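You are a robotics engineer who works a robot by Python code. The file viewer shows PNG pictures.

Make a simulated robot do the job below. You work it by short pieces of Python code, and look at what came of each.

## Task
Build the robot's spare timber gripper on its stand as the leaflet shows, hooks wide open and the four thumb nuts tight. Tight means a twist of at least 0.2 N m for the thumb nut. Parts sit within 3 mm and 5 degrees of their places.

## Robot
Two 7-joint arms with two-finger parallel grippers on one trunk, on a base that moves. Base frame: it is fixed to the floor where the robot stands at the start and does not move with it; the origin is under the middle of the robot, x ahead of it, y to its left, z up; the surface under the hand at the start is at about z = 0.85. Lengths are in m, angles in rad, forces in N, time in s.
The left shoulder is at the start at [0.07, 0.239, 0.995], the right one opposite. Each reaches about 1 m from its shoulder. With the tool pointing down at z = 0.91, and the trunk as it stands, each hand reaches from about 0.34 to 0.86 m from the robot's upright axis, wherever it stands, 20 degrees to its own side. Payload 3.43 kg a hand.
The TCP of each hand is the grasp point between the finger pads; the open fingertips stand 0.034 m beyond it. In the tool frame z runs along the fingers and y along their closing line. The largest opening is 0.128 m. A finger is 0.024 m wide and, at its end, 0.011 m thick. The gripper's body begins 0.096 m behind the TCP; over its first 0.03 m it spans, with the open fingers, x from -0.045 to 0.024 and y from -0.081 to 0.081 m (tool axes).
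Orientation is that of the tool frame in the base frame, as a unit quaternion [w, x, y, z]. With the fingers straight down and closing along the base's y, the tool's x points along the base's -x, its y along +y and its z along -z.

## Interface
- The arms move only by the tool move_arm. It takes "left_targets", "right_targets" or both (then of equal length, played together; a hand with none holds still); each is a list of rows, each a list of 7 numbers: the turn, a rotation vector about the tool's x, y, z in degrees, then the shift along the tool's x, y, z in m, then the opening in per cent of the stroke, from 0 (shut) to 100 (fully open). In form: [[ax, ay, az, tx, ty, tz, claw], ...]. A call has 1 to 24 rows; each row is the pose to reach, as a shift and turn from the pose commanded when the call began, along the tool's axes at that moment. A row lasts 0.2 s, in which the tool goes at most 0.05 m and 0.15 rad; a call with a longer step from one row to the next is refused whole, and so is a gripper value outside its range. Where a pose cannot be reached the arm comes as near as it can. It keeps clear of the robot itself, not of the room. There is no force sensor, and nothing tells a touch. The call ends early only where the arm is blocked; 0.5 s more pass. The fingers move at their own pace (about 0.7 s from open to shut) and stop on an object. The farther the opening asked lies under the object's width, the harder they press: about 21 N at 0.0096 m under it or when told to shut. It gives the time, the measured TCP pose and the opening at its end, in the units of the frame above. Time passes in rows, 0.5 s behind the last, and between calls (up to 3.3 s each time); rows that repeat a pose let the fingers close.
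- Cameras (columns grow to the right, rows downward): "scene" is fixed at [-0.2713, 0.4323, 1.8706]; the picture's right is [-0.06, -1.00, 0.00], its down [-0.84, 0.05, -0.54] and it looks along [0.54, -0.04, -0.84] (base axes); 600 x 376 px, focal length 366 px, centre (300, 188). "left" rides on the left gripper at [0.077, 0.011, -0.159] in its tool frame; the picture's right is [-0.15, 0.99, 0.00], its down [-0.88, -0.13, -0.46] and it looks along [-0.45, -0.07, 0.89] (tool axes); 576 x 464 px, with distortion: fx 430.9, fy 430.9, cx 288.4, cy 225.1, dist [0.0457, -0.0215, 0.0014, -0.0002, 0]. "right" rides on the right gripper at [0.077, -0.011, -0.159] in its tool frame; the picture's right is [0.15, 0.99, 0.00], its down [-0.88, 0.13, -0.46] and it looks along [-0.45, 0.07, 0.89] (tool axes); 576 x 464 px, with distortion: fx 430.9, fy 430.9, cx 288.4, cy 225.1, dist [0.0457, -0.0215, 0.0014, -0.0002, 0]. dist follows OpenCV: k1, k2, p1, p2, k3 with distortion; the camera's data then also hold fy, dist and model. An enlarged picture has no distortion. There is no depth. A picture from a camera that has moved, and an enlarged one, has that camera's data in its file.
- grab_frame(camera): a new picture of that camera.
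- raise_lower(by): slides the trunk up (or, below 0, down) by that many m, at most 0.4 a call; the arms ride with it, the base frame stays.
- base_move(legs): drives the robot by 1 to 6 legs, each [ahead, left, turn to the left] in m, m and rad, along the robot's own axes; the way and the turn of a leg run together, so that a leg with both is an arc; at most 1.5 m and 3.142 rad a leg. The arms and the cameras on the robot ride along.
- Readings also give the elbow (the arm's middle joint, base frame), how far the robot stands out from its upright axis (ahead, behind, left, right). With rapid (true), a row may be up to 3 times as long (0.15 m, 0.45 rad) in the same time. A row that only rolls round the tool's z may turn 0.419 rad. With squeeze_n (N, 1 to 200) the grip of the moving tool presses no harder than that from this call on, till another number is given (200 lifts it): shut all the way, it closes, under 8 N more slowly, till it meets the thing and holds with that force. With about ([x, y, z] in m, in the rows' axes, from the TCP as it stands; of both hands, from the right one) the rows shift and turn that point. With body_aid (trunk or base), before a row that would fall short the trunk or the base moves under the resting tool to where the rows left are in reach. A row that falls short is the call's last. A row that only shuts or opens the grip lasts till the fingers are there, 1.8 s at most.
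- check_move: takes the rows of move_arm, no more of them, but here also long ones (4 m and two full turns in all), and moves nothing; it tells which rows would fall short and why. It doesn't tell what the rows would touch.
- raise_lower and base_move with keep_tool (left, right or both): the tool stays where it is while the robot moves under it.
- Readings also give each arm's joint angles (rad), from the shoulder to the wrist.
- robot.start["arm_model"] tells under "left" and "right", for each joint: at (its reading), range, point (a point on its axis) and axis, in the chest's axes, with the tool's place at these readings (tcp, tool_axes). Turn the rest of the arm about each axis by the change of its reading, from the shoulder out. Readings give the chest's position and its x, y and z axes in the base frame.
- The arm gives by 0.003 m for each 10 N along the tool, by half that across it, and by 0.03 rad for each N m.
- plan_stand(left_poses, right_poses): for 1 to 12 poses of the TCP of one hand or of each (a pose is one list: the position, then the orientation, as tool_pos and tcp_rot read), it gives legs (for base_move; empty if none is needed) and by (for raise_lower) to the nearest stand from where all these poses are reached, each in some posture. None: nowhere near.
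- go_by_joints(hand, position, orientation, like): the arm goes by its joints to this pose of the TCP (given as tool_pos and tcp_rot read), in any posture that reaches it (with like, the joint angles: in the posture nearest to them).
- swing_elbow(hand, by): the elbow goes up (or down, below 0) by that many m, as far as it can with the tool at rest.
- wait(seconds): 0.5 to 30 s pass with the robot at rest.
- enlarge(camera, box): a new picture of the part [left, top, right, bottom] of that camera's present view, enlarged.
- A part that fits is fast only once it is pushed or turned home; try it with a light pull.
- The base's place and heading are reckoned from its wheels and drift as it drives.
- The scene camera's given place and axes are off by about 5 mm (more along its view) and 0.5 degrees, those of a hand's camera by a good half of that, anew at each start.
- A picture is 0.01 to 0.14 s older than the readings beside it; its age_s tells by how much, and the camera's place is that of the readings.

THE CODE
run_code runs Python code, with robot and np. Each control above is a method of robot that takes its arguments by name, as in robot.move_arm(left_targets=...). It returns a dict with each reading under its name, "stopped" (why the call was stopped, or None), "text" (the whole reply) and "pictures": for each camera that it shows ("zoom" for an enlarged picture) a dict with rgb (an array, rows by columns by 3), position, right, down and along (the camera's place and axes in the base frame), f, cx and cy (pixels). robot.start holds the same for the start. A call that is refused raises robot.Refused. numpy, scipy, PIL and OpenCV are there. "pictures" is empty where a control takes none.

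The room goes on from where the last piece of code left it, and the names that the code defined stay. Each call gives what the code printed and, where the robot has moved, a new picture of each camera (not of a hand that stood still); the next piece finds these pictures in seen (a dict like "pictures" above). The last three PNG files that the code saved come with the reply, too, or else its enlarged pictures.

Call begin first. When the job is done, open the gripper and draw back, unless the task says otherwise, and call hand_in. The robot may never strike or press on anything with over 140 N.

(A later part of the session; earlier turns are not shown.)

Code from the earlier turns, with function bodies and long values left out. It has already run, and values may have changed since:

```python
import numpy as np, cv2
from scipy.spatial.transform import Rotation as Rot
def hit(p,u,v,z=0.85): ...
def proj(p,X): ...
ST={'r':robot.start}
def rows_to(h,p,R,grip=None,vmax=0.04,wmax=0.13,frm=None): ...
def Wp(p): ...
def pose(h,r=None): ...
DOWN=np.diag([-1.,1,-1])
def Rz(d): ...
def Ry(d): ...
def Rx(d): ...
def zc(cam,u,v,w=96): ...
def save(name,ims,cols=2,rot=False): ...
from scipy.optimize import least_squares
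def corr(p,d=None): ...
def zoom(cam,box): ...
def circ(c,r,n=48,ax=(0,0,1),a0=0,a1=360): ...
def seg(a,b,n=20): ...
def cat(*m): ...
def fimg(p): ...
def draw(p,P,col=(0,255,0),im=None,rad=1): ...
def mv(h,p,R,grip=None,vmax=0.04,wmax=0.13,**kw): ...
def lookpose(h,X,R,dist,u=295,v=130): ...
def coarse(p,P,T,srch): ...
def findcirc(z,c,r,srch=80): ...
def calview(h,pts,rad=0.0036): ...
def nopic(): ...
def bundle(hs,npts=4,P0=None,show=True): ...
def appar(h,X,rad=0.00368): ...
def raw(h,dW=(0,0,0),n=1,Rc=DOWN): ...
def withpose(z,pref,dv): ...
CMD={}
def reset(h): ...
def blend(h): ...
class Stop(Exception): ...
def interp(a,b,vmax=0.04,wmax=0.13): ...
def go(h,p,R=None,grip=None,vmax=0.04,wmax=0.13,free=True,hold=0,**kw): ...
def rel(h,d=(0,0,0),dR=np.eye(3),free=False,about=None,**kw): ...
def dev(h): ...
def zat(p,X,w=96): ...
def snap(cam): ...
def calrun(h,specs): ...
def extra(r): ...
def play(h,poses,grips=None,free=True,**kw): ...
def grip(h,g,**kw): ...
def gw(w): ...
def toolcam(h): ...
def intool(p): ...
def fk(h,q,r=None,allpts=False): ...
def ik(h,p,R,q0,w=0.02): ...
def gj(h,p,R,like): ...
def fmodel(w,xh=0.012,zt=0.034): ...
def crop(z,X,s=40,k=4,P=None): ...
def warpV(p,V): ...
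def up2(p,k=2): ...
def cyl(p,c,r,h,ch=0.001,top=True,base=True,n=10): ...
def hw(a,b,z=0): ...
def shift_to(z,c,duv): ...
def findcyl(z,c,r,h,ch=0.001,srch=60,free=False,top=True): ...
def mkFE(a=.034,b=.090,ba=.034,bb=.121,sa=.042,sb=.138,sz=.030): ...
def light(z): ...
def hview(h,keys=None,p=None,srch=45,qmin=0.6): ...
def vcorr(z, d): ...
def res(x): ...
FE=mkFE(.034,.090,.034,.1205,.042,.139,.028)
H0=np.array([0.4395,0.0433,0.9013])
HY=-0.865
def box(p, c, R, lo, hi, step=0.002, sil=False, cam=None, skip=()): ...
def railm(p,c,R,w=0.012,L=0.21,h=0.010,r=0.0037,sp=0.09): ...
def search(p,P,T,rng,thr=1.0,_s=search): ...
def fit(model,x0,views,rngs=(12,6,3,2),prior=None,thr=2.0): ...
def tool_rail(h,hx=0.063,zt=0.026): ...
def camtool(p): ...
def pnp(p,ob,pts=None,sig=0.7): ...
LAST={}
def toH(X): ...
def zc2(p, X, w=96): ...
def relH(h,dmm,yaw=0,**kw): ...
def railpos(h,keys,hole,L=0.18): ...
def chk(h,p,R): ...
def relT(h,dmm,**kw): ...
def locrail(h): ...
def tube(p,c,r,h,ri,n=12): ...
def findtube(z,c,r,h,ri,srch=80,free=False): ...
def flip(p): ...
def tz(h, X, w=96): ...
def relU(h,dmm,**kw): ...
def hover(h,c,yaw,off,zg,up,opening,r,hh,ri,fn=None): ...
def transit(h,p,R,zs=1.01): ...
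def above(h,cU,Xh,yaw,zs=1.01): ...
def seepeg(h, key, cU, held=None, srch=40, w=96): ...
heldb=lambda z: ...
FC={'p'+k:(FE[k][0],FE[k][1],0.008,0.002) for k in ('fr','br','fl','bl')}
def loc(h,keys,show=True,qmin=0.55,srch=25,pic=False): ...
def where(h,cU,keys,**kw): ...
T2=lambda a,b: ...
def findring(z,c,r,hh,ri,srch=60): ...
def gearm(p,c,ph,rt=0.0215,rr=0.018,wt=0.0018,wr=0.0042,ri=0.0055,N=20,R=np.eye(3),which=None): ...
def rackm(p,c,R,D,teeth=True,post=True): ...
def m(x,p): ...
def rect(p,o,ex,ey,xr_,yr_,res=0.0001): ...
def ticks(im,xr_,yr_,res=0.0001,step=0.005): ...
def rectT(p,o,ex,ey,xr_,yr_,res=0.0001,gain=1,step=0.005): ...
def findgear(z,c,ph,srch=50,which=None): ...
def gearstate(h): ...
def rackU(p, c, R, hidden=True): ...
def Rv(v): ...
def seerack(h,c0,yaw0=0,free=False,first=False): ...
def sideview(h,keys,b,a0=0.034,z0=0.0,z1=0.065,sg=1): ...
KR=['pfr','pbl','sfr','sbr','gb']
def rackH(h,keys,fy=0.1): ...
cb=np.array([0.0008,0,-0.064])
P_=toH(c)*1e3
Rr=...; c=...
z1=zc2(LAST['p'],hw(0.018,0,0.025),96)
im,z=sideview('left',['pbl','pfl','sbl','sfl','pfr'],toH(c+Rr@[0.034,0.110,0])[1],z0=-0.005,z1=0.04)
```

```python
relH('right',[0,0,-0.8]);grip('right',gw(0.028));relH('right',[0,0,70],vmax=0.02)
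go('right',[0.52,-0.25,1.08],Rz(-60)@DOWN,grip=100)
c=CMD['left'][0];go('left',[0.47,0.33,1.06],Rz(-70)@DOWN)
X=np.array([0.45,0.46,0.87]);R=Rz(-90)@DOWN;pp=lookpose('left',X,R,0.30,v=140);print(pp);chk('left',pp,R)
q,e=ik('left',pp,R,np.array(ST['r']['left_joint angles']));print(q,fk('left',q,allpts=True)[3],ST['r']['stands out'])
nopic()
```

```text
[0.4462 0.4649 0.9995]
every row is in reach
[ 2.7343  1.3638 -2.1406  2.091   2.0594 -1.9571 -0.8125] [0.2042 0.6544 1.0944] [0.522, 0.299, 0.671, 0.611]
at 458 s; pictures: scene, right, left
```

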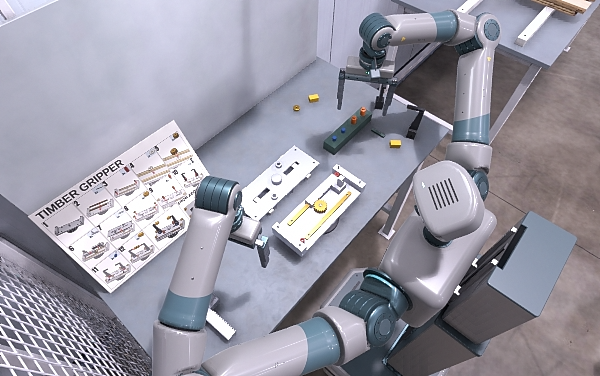

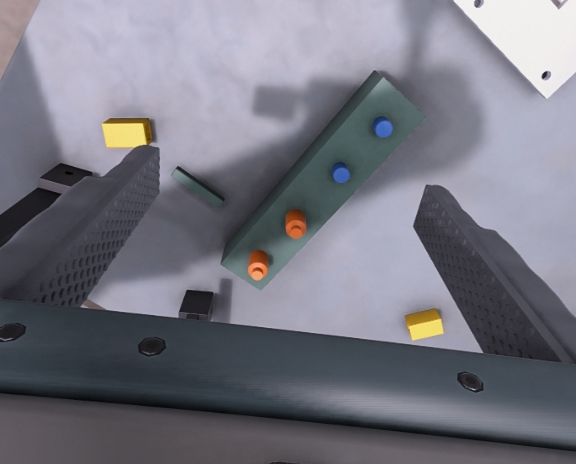

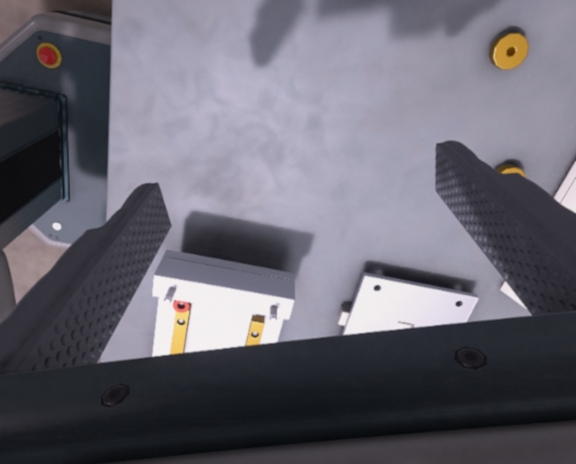

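```python
R=Rz(85)@DOWN
go('left',[0.49,0.36,1.03],Rz(0)@DOWN);go('left',[0.49,0.43,1.0],R,grip=gw(0.036));print(ST['r']['stands out'],ST['r']['left_joint angles'])
p=snap('left');z=zat(p,[0.49,0.445,0.9],200);save('s1.png',[z])
```

```text
[0.521, 0.299, 0.716, 0.61] [2.623, 1.232, -2.103, 2.039, 2.073, -1.845, 2.271]
at 464 s; pictures: scene, left, s1.png
```

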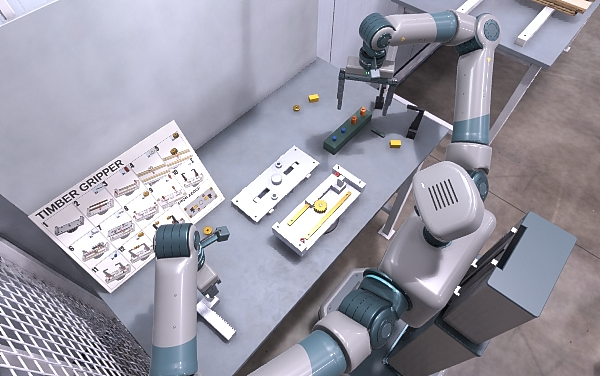

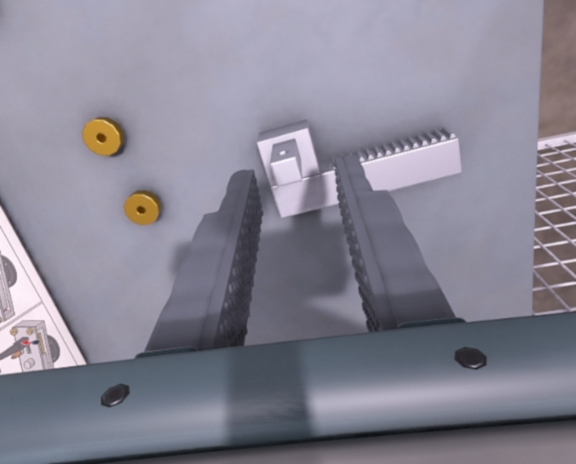

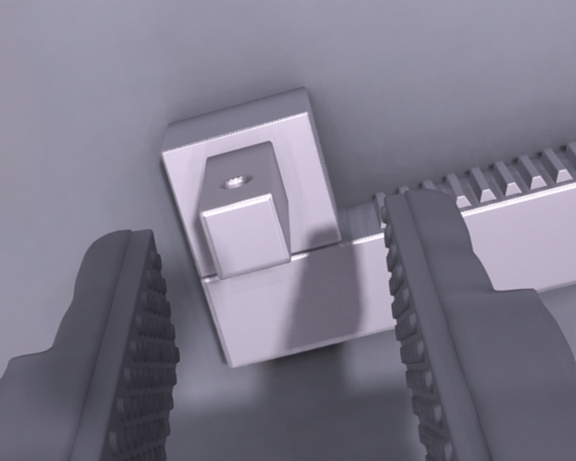

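```python
a=hit(p,281,217,0.876);b=hit(p,462,172,0.876);yaw=np.degrees(np.arctan2((b-a)[1],(b-a)[0]))-90
pc_=np.mean([hit(z,u,v,0.916) for u,v in [(201,212),(272,194),(291,260),(219,278)]],0);print(a,b,yaw,pc_)
go('left',[pc_[0],pc_[1],0.9595],Rz(yaw)@DOWN,vmax=0.02)
x,q,ims=seerack('left',np.array([0,0,-0.109]),first=True);print(dev('left'),ST['r']['stands out']);save('s1.png',ims)
```

```text
[0.5137 0.4857 0.876 ] [0.3845 0.4805 0.876 ] -267.69414019293873 [0.4982 0.439  0.916 ]
rack [   0.57   -0.27 -109.  ] [-0.    0.    0.39] (0.46, 0.62)
(array([ 0.8, -0.5, -0.2]), array([-2.4,  0.9,  2.1])) [0.522, 0.299, 0.722, 0.61]
at 465 s; pictures: scene, left, s1.png
```

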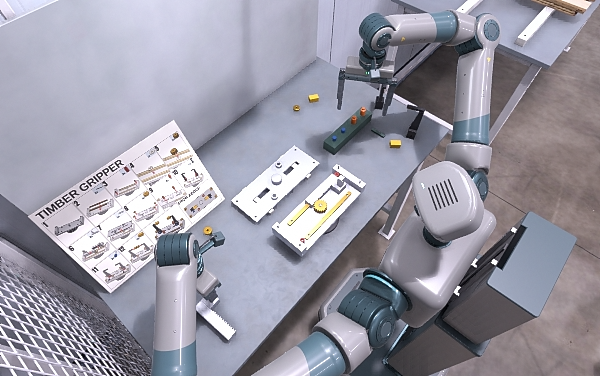

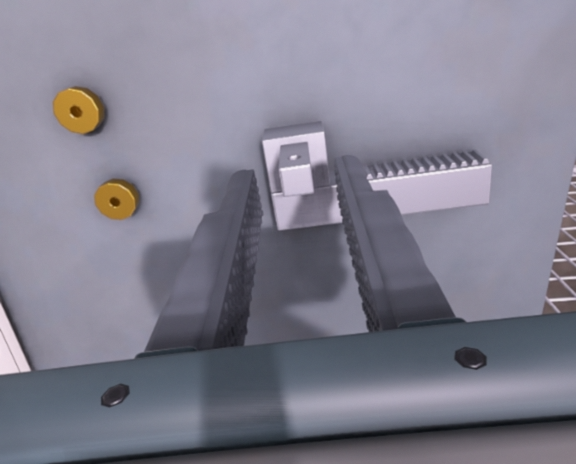

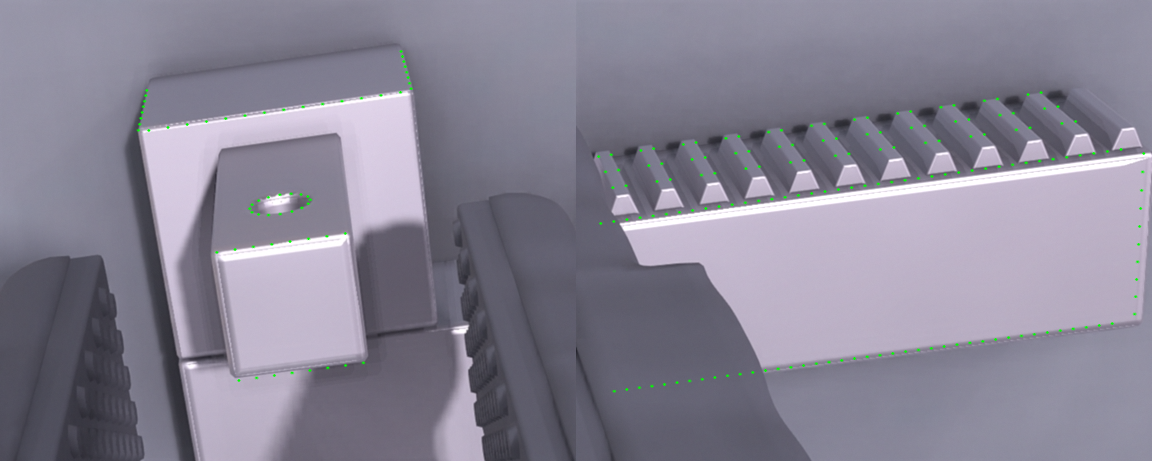

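```python
relU('left',[0.3,-0.3,0]);rel('left',[0,0,-0.045],vmax=0.012);print(dev('left'),ST['r']['stands out'])
print(grip('left',0),dev('left'))
rel('left',[0,0,0.02],vmax=0.008)
x1,q,ims=seerack('left',np.array([0,0,-0.064]),first=True);cb=x1[:3].copy()
rel('left',[0,0,0.11]);go('left',[0.49,0.33,1.05],Rz(0)@DOWN);go('left',[0.47,0.25,1.05],Rz(-90)@DOWN);go('left',[0.45,0.18,1.05],Rz(-180)@DOWN)
x1,q,ims=seerack('left',cb);cb=x1[:3].copy()
above('left',cb,hw(-0.004,0.094,0.031),HY-180,1.03)
X=hw(-0.03,0.0,0.02);R=Rz(HY+90)@Ry(-48)@DOWN;pp=lookpose('right',X,R,0.36,v=140);print(pp,toH(pp+R@[0,0,0.034]))
q,e=ik('right',pp,R,np.array(ST['r']['right_joint angles'])+[0,0,0,0,0,0,3.6]);print(q,e,ST['r']['right_joint angles'])
save('s1.png',ims)
```

```text
(array([ 0.9,  0.2, -0.8]), array([-1.6, -0.9,  2.1])) [0.521, 0.299, 0.728, 0.61]
0.0154 (array([ 1. ,  0.1, -1. ]), array([-3.4, -1.7,  2.1]))
rack [ -0.1    0.12 -64.  ] [ 0.   -0.    0.46] (0.63, 0.57)
rack [  0.03   0.12 -64.  ] [ 0.   -0.    0.65] (0.39, 0.68)
[ 0.4156 -0.1087  1.0319] [-0.0216 -0.127   0.1079]
[ 2.3188  1.0876 -1.71    2.4364 -0.7423  0.8364  2.8635] 0.00030672517807151846 [2.459, 0.831, -1.805, 1.943, -0.869, 1.759, -0.981]
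at 481 s; pictures: scene, left, s1.png
```

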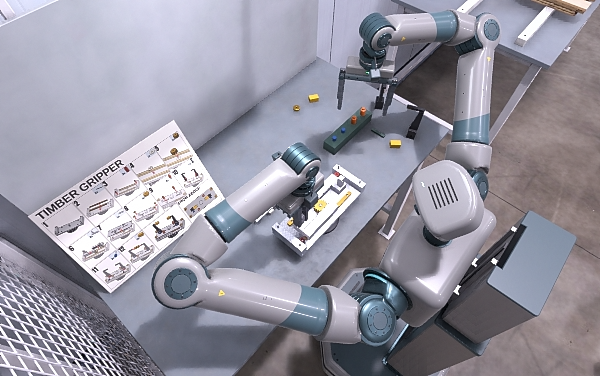

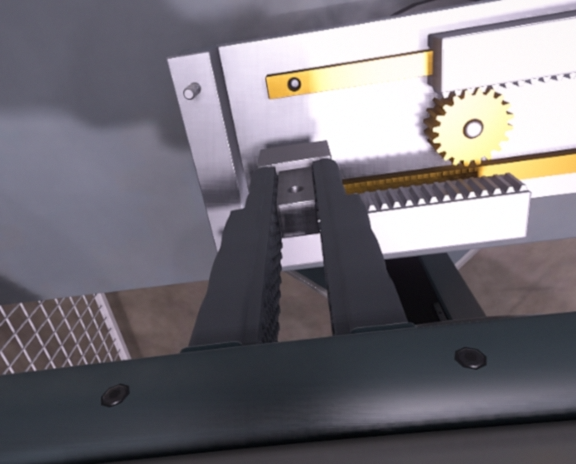

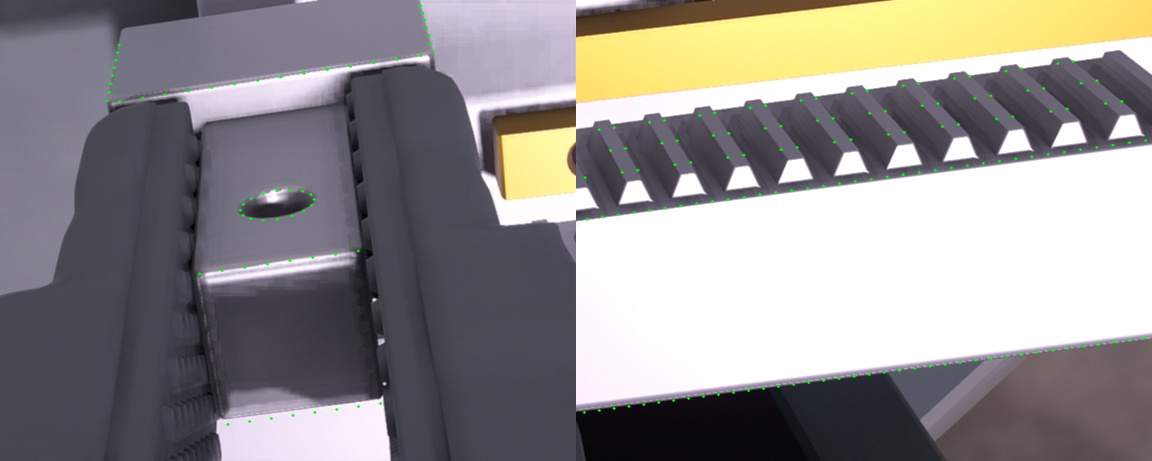

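```python
KL=['pbl','sbl','gb','sfl']
t,Rt=loc('left',KL);ph,im=gearstate('left');bt=95.5-(ph-9)*19.1*np.pi/180;print(bt)
c,Rr=rackH('left',KL);P_=toH(c)*1e3
relH('left',[-4-P_[0],94.0-P_[1],0]);c,Rr=rackH('left',KL)
save('s1.png',[im])
```

```text
loc [('sbl', 0.76), ('pbl', 0.65), ('gb', 1.0)] res [-0.4  0.2  2.  -0.2 -0.3  0. ] d [-2.  -0.1  0.3 -0.9  0.7 -0.8]
gear [-0.1953 -0.0897 24.    ] phase 10.746255576664904 (0.45, 0.7) free z [ 0.2831  0.4514 25.4195]
94.9178719305724
post [-5.04 94.35 30.42] bar ends [-39.08 112.28  30.61] [-38.8  -15.71  28.88] (array([ 0.9, -0.9,  0.3]), array([4.1, 0.3, 2.7]))
post [-5.12 94.57 30.07] bar ends [-39.16 112.49  30.27] [-38.87 -15.5   28.54] (array([-0.2, -0.3, -0.1]), array([4.1, 0.3, 2.7]))
at 481 s; pictures: scene, s1.png
```

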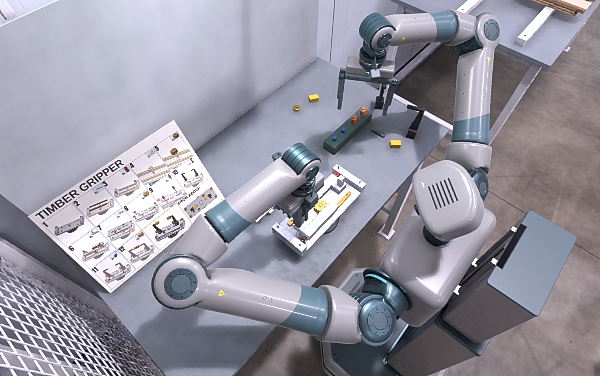

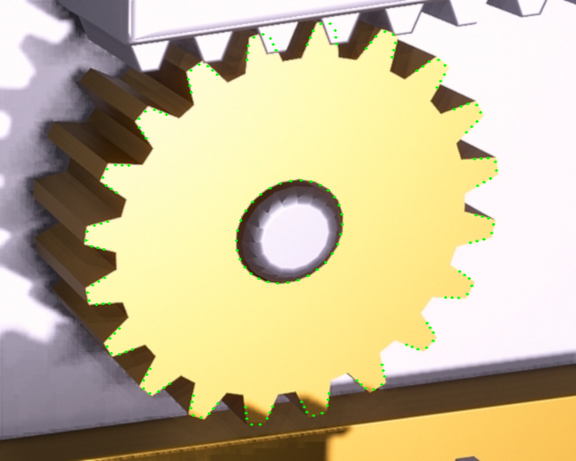

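```python
relH('left',[0,-0.3,-16.5],vmax=0.003);c,Rr=rackH('left',KL);P_=toH(c)*1e3
assert P_[2]<16
relH('left',[-0.1-P_[0],94.8-P_[1],0],vmax=0.001);c,Rr=rackH('left',KL)
z1=zc2(LAST['p'],hw(-0.018,0,0.025),96);save('s1.png',[z1,zc('scene',318,218,70)])
```

```text
post [-3.83 93.53 14.25] bar ends [-37.89 111.42  14.73] [-37.49 -16.56  12.25] (array([ 1.3, -0.7,  0.2]), array([4.1, 0.3, 2.7]))
post [-0.67 95.05 13.8 ] bar ends [-34.71 112.97  14.09] [-34.42 -15.01  11.98] (array([-0.2, -0.1,  0.3]), array([4.1, 0.3, 2.7]))
at 484 s; pictures: scene, left, s1.png
```

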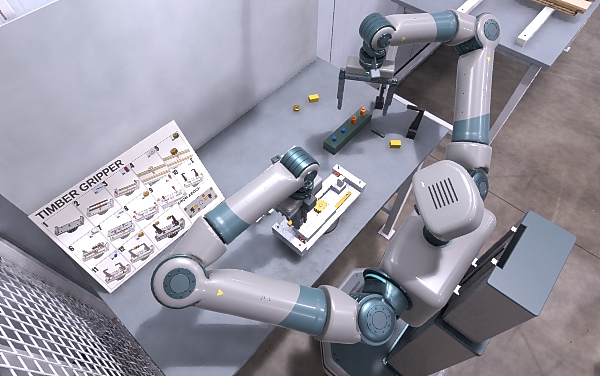

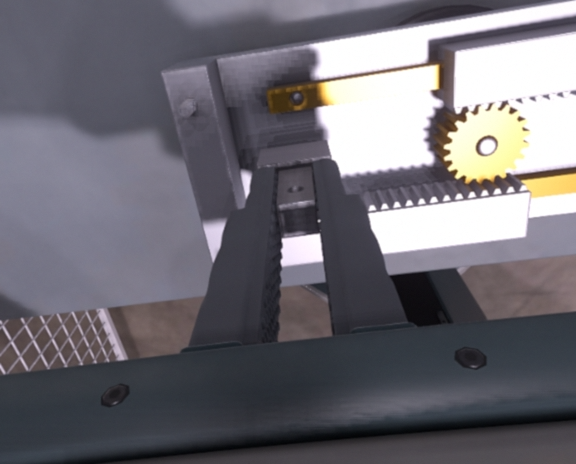

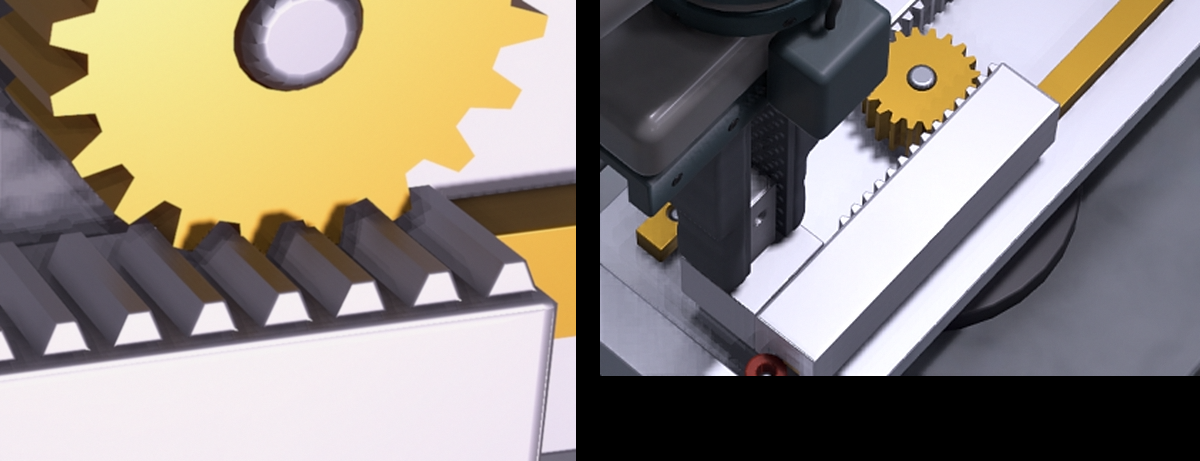

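```python
relH('left',[0.8,0,-1]);c,Rr=rackH('left',KL)
relH('left',[0,0,-6],vmax=0.0015);c,Rr=rackH('left',KL);x,q,ims=seerack('left',cb,free=True)
if toH(c)[2]<0.0085:
    relH('left',[0,0,-8],vmax=0.002);c,Rr=rackH('left',KL);x,q,ims=seerack('left',cb,free=True)
z1=zc2(LAST['p'],hw(-0.018,0,0.025),96);save('s1.png',[z1,zc('scene',318,218,70)])
```

```text
post [ 0.01 95.96 12.72] bar ends [-34.02 113.9   13.24] [-33.8  -14.08  11.13] (array([-0.3, -0.5,  0.9]), array([4.1, 0.3, 0.1]))
post [ 0.39 95.72  7.6 ] bar ends [-33.58 113.77   8.05] [-33.78 -14.21   6.04] (array([0.8, 1.5, 0.8]), array([ 3.3, -1.6,  0.1]))
rack [  0.23   0.31 -64.86] [0.49 0.15 0.62] (0.52, 0.54)
post [ 0.14 95.88  1.39] bar ends [-33.87 113.87   1.74] [-33.84 -14.12   0.34] (array([0.9, 0.8, 1.1]), array([-2.2,  0.8,  0.1]))
rack [  1.22   1.45 -69.12] [2.01 0.91 0.52] (0.81, 0.41)
at 486 s; pictures: scene, left, s1.png
```

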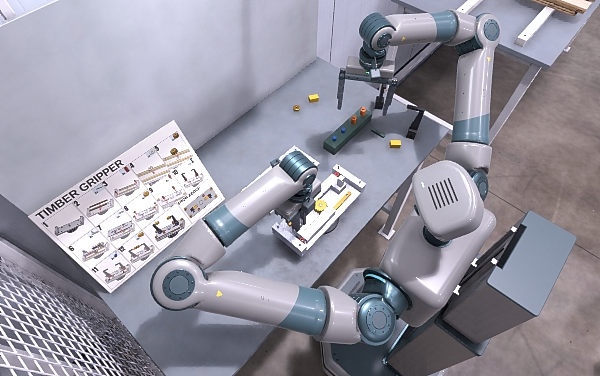

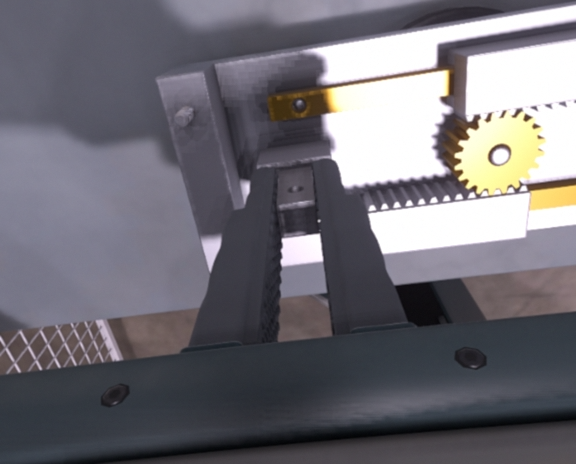

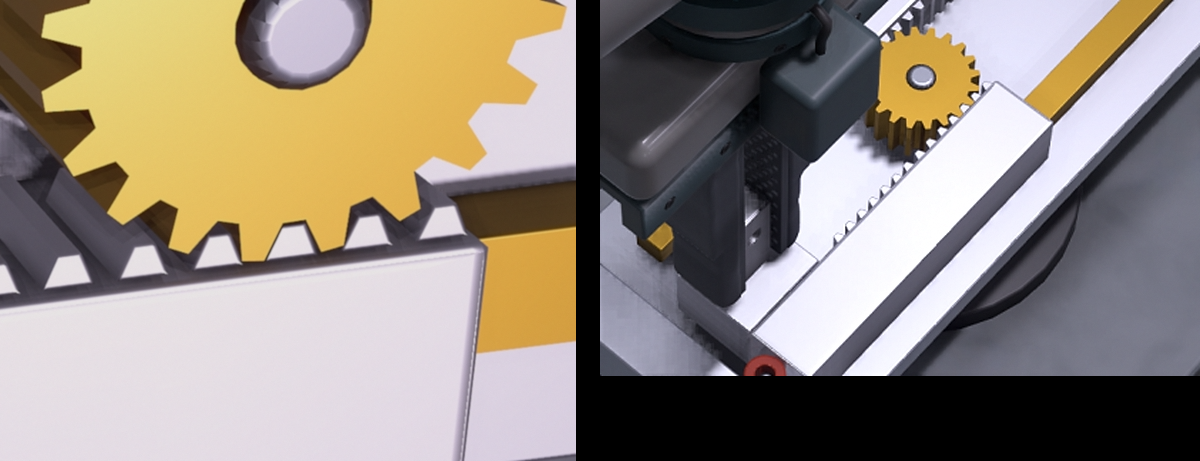

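```python
relH('left',[0,1.5,0]);c,Rr=rackH('left',KL);relH('left',[0,-0.8,0])
grip('left',gw(0.028));relH('left',[0,0,70],vmax=0.02)
go('left',[0.50,0.25,1.08],Rz(-90)@DOWN,grip=100);go('left',[0.55,0.38,1.10],Rz(-10)@DOWN)
R=Ry(12)@DOWN;go('right',lookpose('right',H0+[0,0,0.02],R,0.35,v=100),R)
t,Rt=loc('right',['pfr','pbl','sfr','sbr','sfl','sbl','gb']);p=LAST['p']
ims=[];ex,ey=Rz(HY)[:,0],Rz(HY)[:,1]
for s in (1,-1):
    z=zc2(p,hw(-0.012*s,0.1*s,0.04),130)
    ims.append(rectT(z,hw(0,0,0.066),ey,ex,(s*0.096-0.025,s*0.096+0.025),(-0.02,0.02)))
    ims.append(rectT(z,hw(0,0,0.025),ey,ex,(s*0.11-0.025,s*0.11+0.025),(-s*0.03-0.02,-s*0.03+0.02)))
save('s1.png',ims)
```

```text
post [ 0.08 96.02  1.48] bar ends [-33.95 113.96   1.89] [-33.73 -14.03   0.41] (array([ 0.9, -0.4,  1.1]), array([-2.2,  0.8,  0.1]))
loc [('sbr', 0.71), ('sfl', 0.79), ('sbl', 0.78), ('pfr', 0.67), ('pbl', 0.88), ('gb', 1.0)] res [-0.8 -0.2 -0.3 -0.3 -0.5  0.   0.1  2.   1.1  0.7  1.5 -3. ] d [-1.4 -0.   0.9 -1.9 -4.7  0.4]
at 498 s; pictures: scene, right, left, s1.png
```

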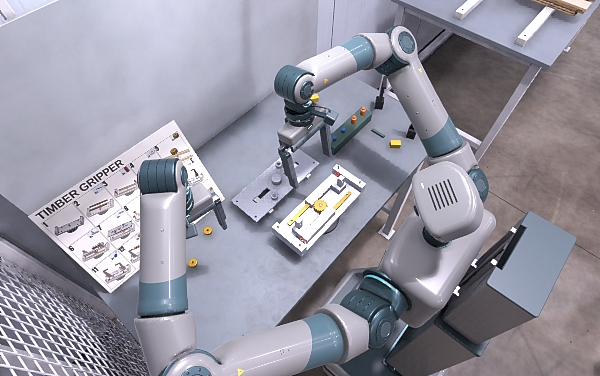

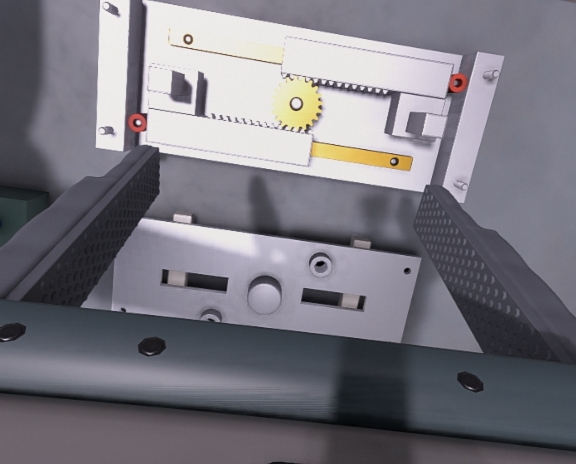

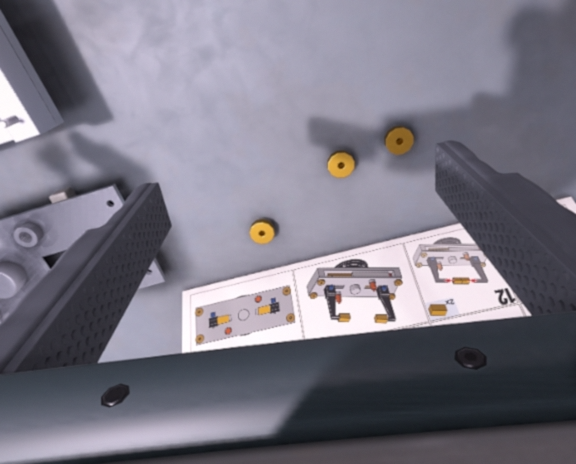

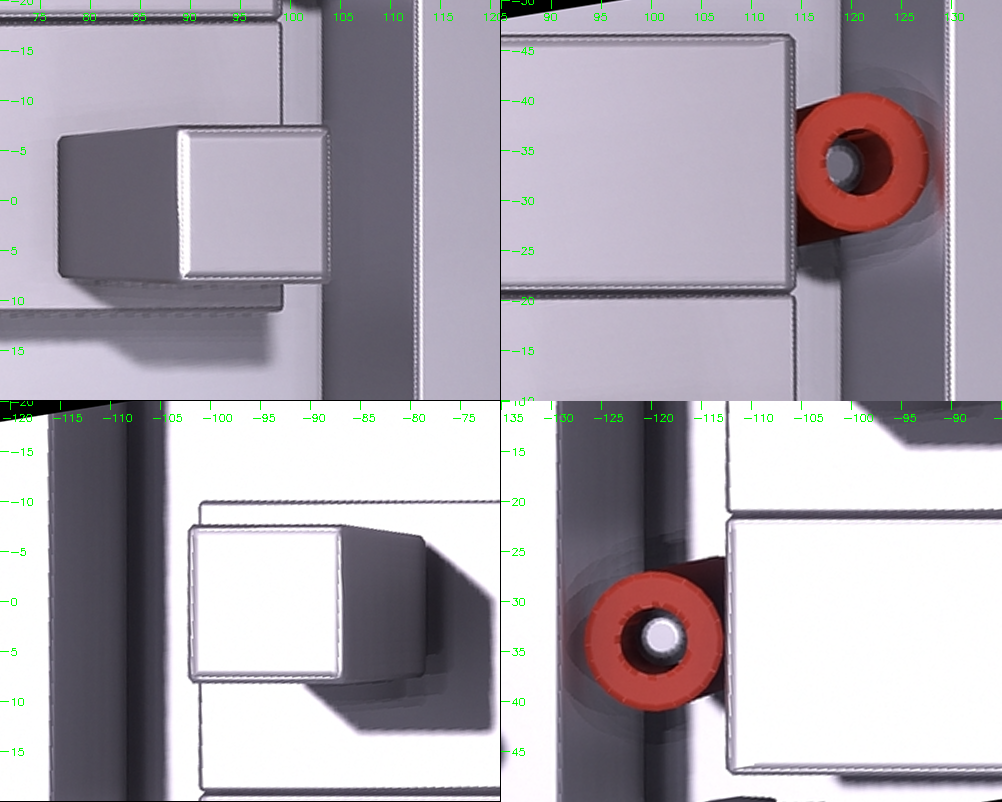

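```python
C=np.array([0.626,0.042,0.871]);R=Ry(10)@DOWN;go('right',lookpose('right',C,R,0.36,v=100),R);p=snap('right')
hs=[]
for a,b in ((-1,-1),(1,-1),(1,1),(-1,1)):
    X=C+Rz(HY)@[a*0.042,b*0.139,0];z=zat(p,X);c,r_,q=findcirc(z,X,0.00368);print(c,r_,q);hs.append(c)
hs=np.array(hs);CC=hs.mean(0);v=hs[2]+hs[3]-hs[0]-hs[1];CY=np.degrees(np.arctan2(-v[0],v[1]));print(CC,CY,np.linalg.norm(v)/2)
ex,ey=Rz(CY)[:,0],Rz(CY)[:,1];ims=[]
for s in (1,-1):
    z=zat(p,CC+ey*s*0.08,220);ims.append(rectT(z,CC,ey,ex,(s*0.08-0.08,s*0.08+0.08),(-0.06,0.06),res=0.00025,step=0.01))
save('s1.png',ims)
```

```text
[ 0.5807 -0.0984  0.871 ] 0.0037447541748862213 (0.08, 1.0)
[ 0.665  -0.0997  0.871 ] 0.0037115323795584897 (0.06, 0.98)
[0.669  0.1791 0.871 ] 0.0037142414835926773 (0.14, 1.0)
[0.5848 0.1803 0.871 ] 0.0037022222629209205 (0.1, 1.0)
[0.6249 0.0403 0.871 ] -0.834662818900705 0.2787804037486967
at 499 s; pictures: scene, right, s1.png
```

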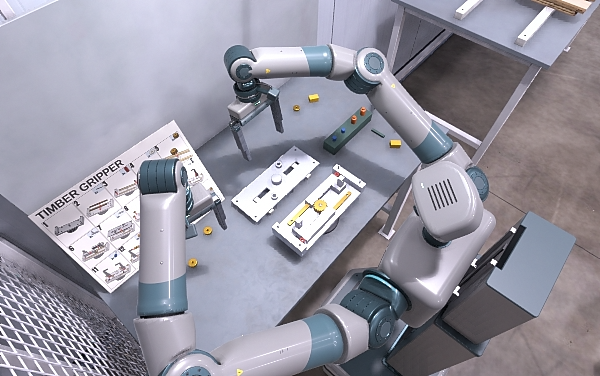

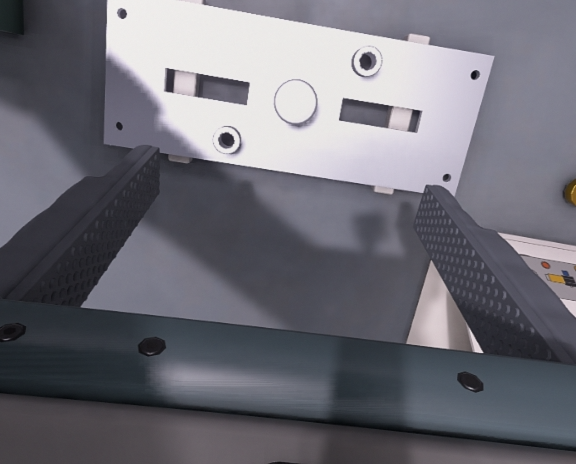

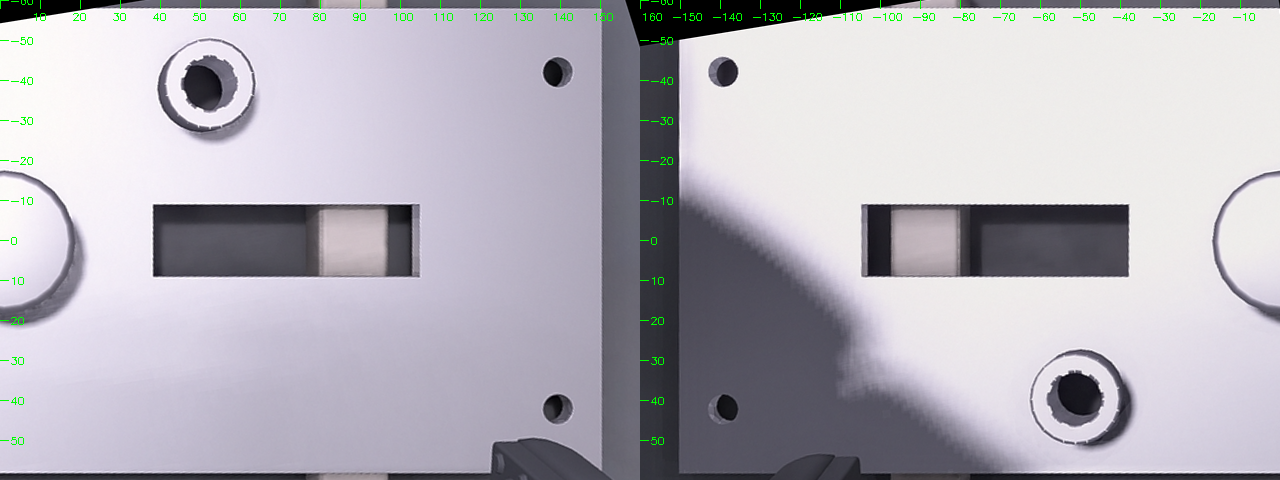

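```python
X=hw(0.0,0.07,0.05);R=Rz(HY-90)@Ry(-38)@DOWN;pp=lookpose('left',X,R,0.31,v=135);print(toH(pp+R@[0,0,0.034]));chk('left',pp,R)
go('left',pp,R);print(ST['r']['stands out'])
KA=['pfr','pbl','sfr','sbr','sfl','sbl','gb'];t,Rt=loc('left',KA);PL0=light(LAST['p']);D0=LAST['d']
CC[2]=0.872;R=Rz(CY-90)@DOWN
go('right',[CC[0],CC[1],0.99],R);go('right',[CC[0],CC[1],0.925],R,vmax=0.02)
def coverU(p,c,R):
    W_=lambda a,b:np.array(c)+R@np.array([a,b,0])
    return cat(seg(W_(-.009,.038),W_(.009,.038),10),seg(W_(-.009,.038),W_(-.009,.08),20),seg(W_(.009,.038),W_(.009,.08),20),seg(W_(-.058,.03),W_(-.058,.08),20),seg(W_(.058,.03),W_(.058,.08),20))
def seecover(c0,fz=1e-7):
    R0=Rz(90);zs=[tz('right',np.array(c0)+R0@v,130) for v in ([0,0.055,0],[-0.058,0.055,0],[0.058,0.055,0])]
    m=lambda x,p:coverU(p,x[:3],Rz(x[3])@R0);x,q=fit(m,list(c0)+[0],zs,rngs=(25,12,6,3,2),prior=[1,1,fz,10]);print('cover',np.round(x[:3]*1e3,2),round(x[3],2),q);return x,[draw(z,m(x,z)[0]) for z in zs]
x,ims=seecover([0,0,-0.053],1e-3);save('s1.png',ims,cols=3)
```

```text
[-0.004   0.1387  0.1309]
every row is in reach
[0.696, 0.299, 0.696, 0.306]
loc [('sbr', 0.56), ('sfl', 0.57), ('sbl', 0.66), ('pfr', 0.62), ('pbl', 0.67), ('gb', 0.75)] res [-0.4  0.2  0.1 -0.  -0.4 -2.2  7.3 -7.1  1.1  1.1 -2.8  3. ] d [-2.   1.4 -1.  -2.5 -4.2 -2.5]
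cover [ -0.47   0.95 -53.48] 0.12 (0.21, 0.89)
at 507 s; pictures: scene, right, left, s1.png
```

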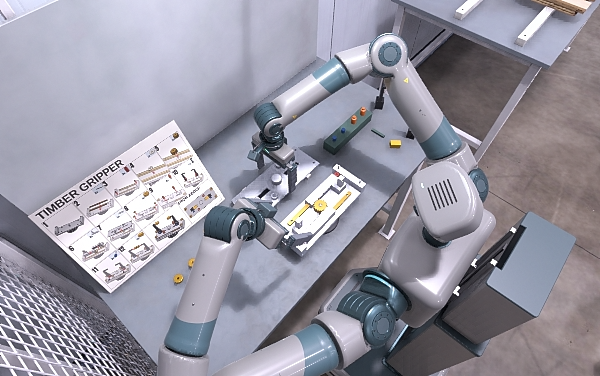

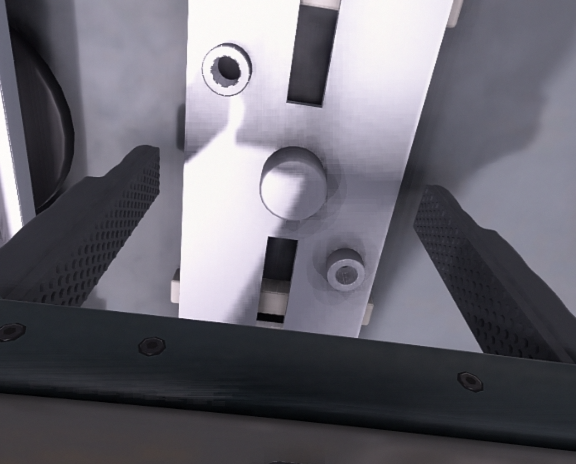

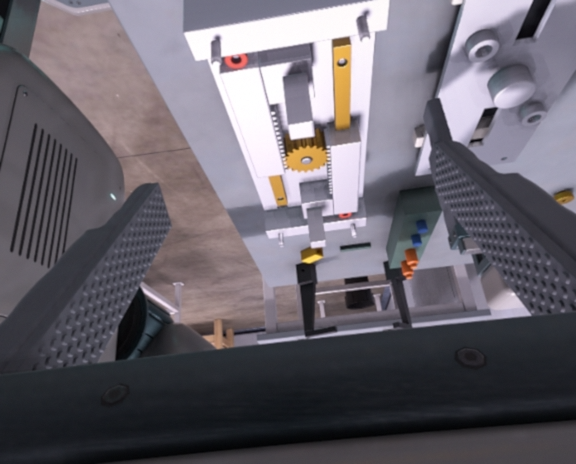

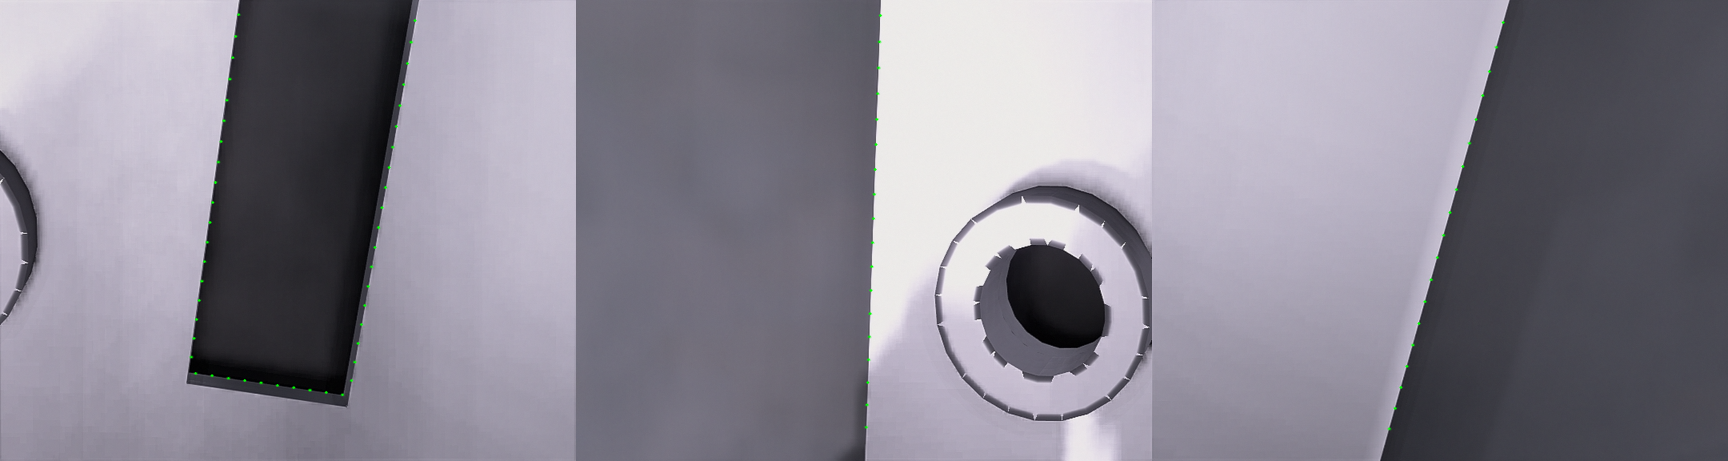

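```python
relU('right',[0.6,0.9,0]);rel('right',[0,0,-0.029],vmax=0.01);print(dev('right'))
print(grip('right',gw(0.100)),dev('right'));print(grip('right',0))
x,ims0=seecover([0.0,0,-0.0243],1e-3)
rel('right',[0,0,0.02],vmax=0.007);x,ims=seecover(x[:3],1e-3);print(dev('right'),ST['r']['right_grip_width']);save('s1.png',[ims0[0],ims[0]])
```

```text
(array([-0.3,  1. , -1.3]), array([-0.7,  1.7, -2.7]))
0.1158 (array([-0.4,  1. , -1.4]), array([-0.7,  1.7, -2.7]))
0.1158
cover [ -1.1    0.03 -24.62] 0.11 (0.26, 0.87)
cover [ -1.1    0.05 -24.58] 0.12 (0.21, 0.8)
(array([-1.1,  0.3, -0.1]), array([-3.3,  2.8, -2.7])) 0.1158
at 511 s; pictures: scene, right, s1.png
```

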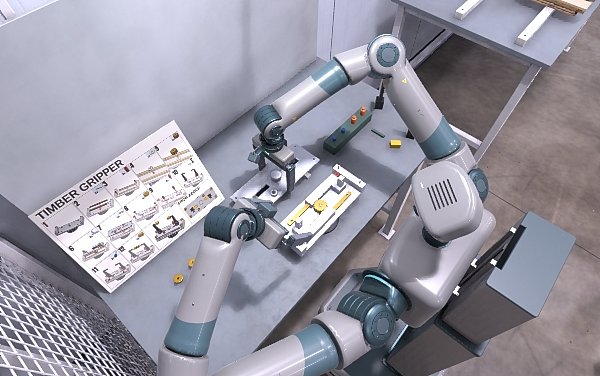

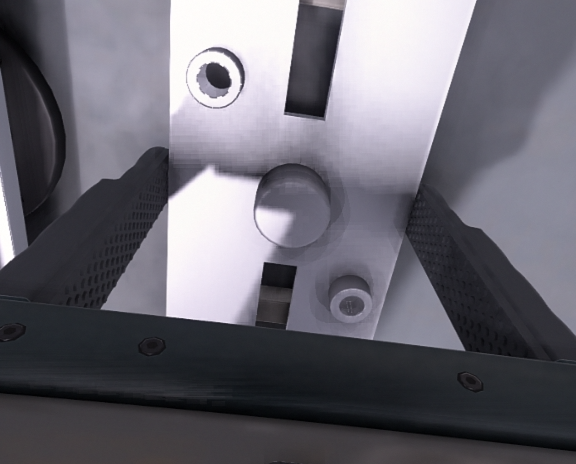

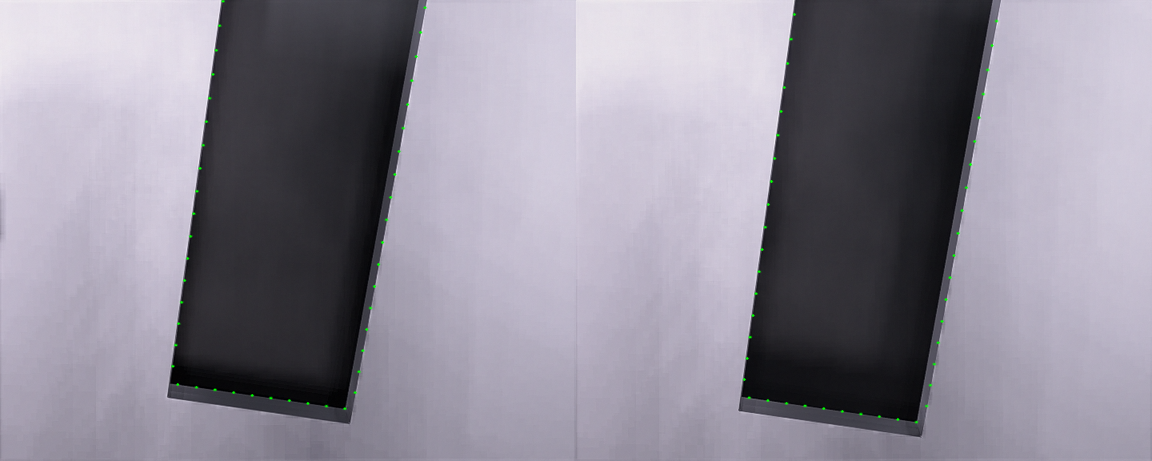

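```python
cv_=np.array([0.0002,0.0,-0.0245])
t,Rt=loc('left',['pbl','sfr','sbr','sfl','sbl'],qmin=0.45);p=LAST['p']
POST={1:(0.0003,0.0962),-1:(0.0002,-0.0946)}
def hm(p):
    m=[cyl(p,hw(*FE[k][:3]),*FE[k][3:]) for k in ('sfr','sbr','sfl','sbl')]
    for s in (1,-1): m.append(box(p,hw(*POST[s],0),Rz(HY),[-.0079,-.0079,.028],[.0079,.0079,.066],step=(8,8,12),skip=((0,0,0),(0,1,0),(1,0,0),(1,1,0))))
    return cat(*m)
ZS=[zc2(p,hw(*X)) for X in ((-.042,.139,.036),(.042,.139,.036),(0,.096,.05),(-.02,-.12,.05),(.02,-.12,.05))]
d,q=fit(lambda x,pp:(lambda P,T:((P-p['position']-x[:3])@Rot.from_rotvec(x[3:]).as_matrix()+p['position'],T))(*hm(pp)),np.zeros(6),ZS,rngs=(5,3,2),prior=[.001]*3+[.003]*3);print(d*1e3,q)
PL0=light(vcorr(p,d));ZS=[vcorr(z,d) for z in ZS]
save('s1.png',[draw(z,hm(z)[0]) for z in ZS[:4]])
```

```text
loc [('sbr', 0.57), ('sfl', 0.56), ('sbl', 0.65), ('pbl', 0.75)] res [-0.3 -0.1  0.   0.1 -0.6 -0.9  2.   1.3] d [-0.5 -0.2 -0.4 -2.2  0.6 -1.5]
[-0.129   0.1143  0.0689 -0.1899 -0.4839 -0.1385] (0.76, 0.55)
at 511 s; pictures: s1.png
```

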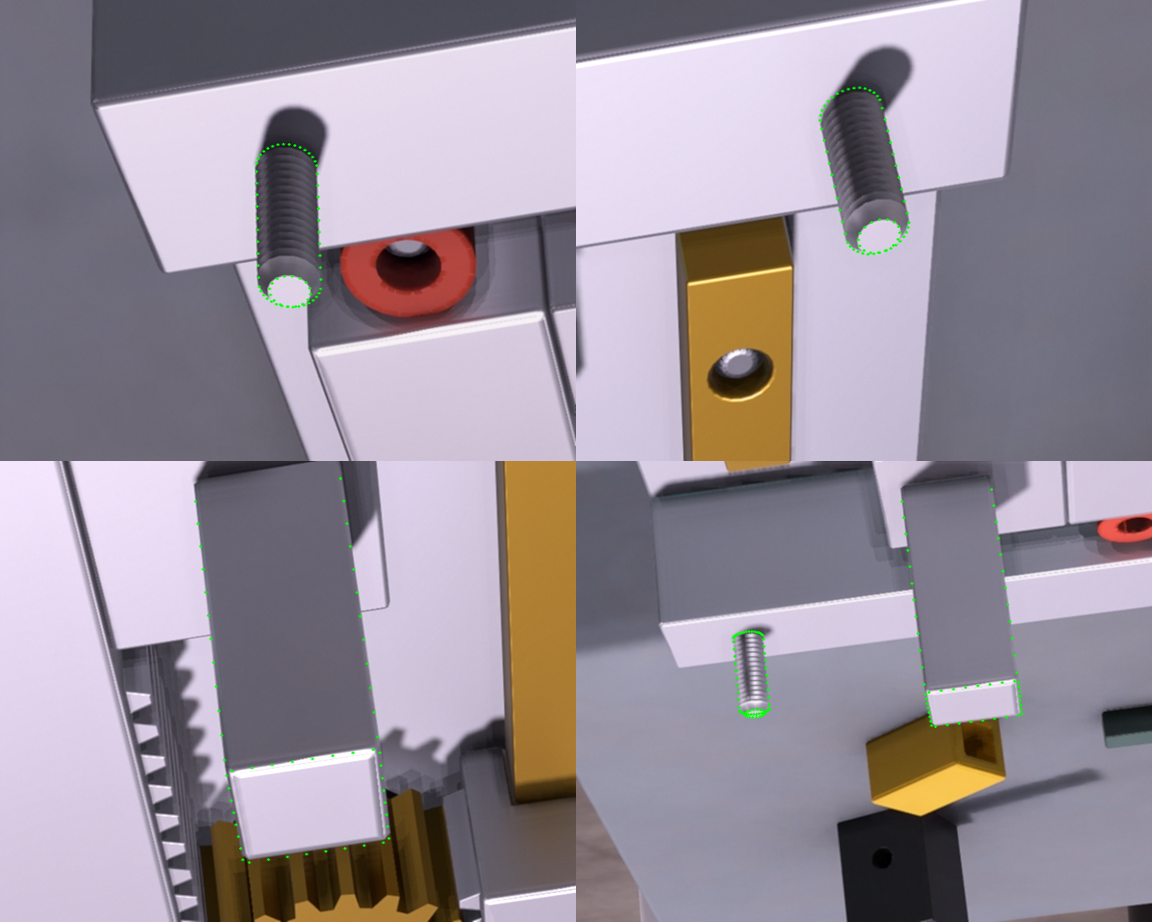

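```python
R=Rz(HY-90-0.1)@DOWN;tg=hw(0.0002,0.0008,0.076)-Rz(HY-90)@cv_
c=CMD['right'][0];go('right',[c[0],c[1],tg[2]+0.008],R,vmax=0.02);go('right',tg+[0,0,0.008],R,vmax=0.02,hold=1);go('right',tg,R,vmax=0.008)
def fixed(h,P0):
    p=snap(h);p['raw']=P0['raw']
    for k in ('position','right','down','along'): p[k]=P0[k]
    return p
def zfix(p,X,w=96):
    z=zc(p['cam'],*proj(p,X)[0],w)
    for k in ('position','right','down','along'): z[k]=p[k]
    return z
def coverL(zc_,studs=True):
    p=fixed('left',PL0)
    if studs:
        ob=[]
        for k in ('sfl','sbl'):
            f=FE[k];z=zfix(p,hw(f[0],f[1],f[2]+.008));c2,q=findcyl(z,hw(*f[:3]),f[3],f[4],srch=15);ob.append((k,light(z),proj(z,c2+[0,0,.008])[0],q[1]))
        d,r=pnp(p,ob);p=vcorr(p,d);print('refix',[o[3] for o in ob],np.round(d*1e3,2))
    obs=[];ims=[]
    for a,b in ((-1,1),(1,1),(-1,-1),(1,-1)):
        X=hw(a*.042,b*.139,zc_);z=zfix(p,X);c,r_,q=findcirc(z,X,0.0037,30);obs.append((np.array([a*.042,b*.139,0]),z,proj(z,c)[0],q[1]));qq=crop(z,c,70,2);ims.append(draw(qq,circ(c,r_,24)[0]))
    def res(x):
        Rc=Rz(HY)@Rot.from_rotvec(x[3:]).as_matrix();return np.concatenate([(proj(z,hw(*x[:3])+Rc@P)[0]-uv)/0.5*(q>0.5) for P,z,uv,q in obs]+[x[3:5]/0.01])
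    s=least_squares(res,[0,0,zc_,0,0,0],x_scale=1e-3);print('cover',np.round(s.x*1e3,2),[o[3] for o in obs],np.round(s.fun[:8]*.5,1),dev('right'));return s.x*1e3,ims
xc,ims=coverL(0.076);save('s1.png',ims,cols=4)
```

```text
refix [0.68, 0.69] [ 0.02 -0.07 -0.27  0.3   0.72  0.94]
cover [-0.98  1.8  74.93  0.9  -2.04  0.83] [1.0, 1.0, 1.0, 1.0] [ 0.   0.  -0.  -0.  -0.1 -0.1  0.   0.1] (array([-0.9,  0.6,  0. ]), array([-1.7, -0.7, -1.4]))
at 516 s; pictures: scene, right, s1.png
```

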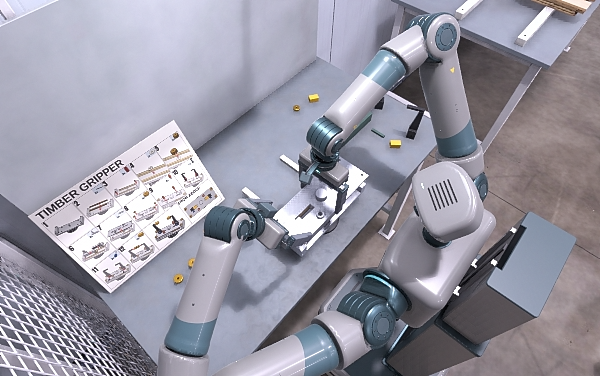

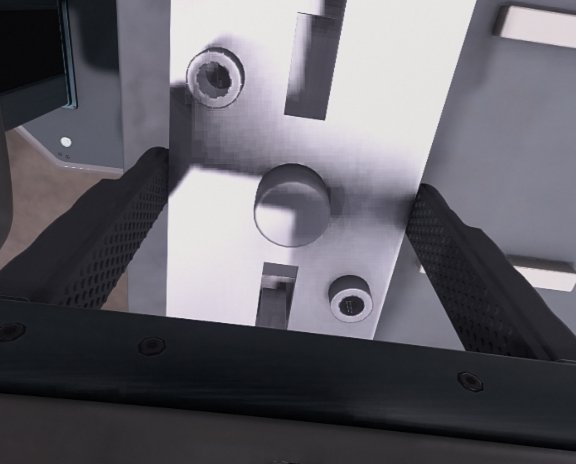

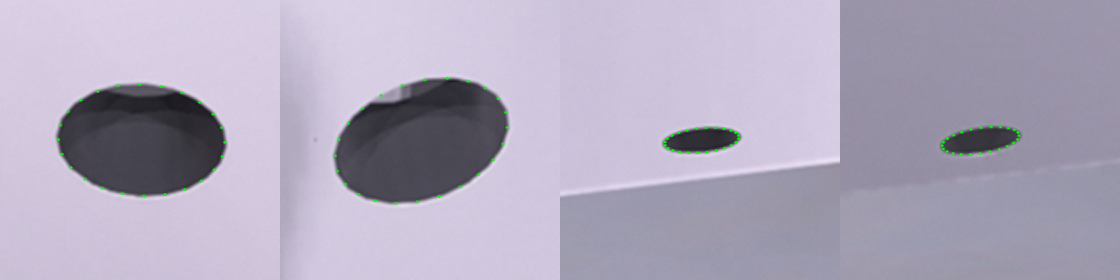

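```python
relH('right',[1.2,-1.0,-1],yaw=-0.03);xc,ims=coverL(0.074)
if abs(xc[0]-0.25)>0.5 or abs(xc[1]-0.8)>0.7:
    relH('right',[0.25-xc[0],0.8-xc[1],0]);xc,ims=coverL(0.074)
relH('right',[0,0,-9],vmax=0.002);xc,ims=coverL(xc[2]*1e-3-0.009)
p=fixed('left',PL0);save('s1.png',[zfix(p,hw(0,0.096,0.066),110),zfix(p,hw(0,-0.096,0.066))])
```

```text
refix [0.66, 0.53] [-0.02 -0.16 -0.26  0.14  1.16  1.25]
cover [ 0.47  0.42 73.57  0.82 -1.59  1.14] [1.0, 1.0, 1.0, 1.0] [ 0.   0.   0.  -0.   0.  -0.1 -0.   0.1] (array([-0.7,  1.4, -1.3]), array([-1.7, -0.7, -0.9]))
refix [0.65, 0.59] [-0.05 -0.02 -0.12  0.16  0.7   0.61]
cover [ 0.19  0.44 65.21  0.32 -2.35  0.71] [0.98, 1.0, 1.0, 1.0] [-0.   0.   0.  -0.   0.1 -0.  -0.1  0. ] (array([-1.3, -0.1, -0.1]), array([-1.7, -0.7, -0.9]))
at 518 s; pictures: scene, right, s1.png
```

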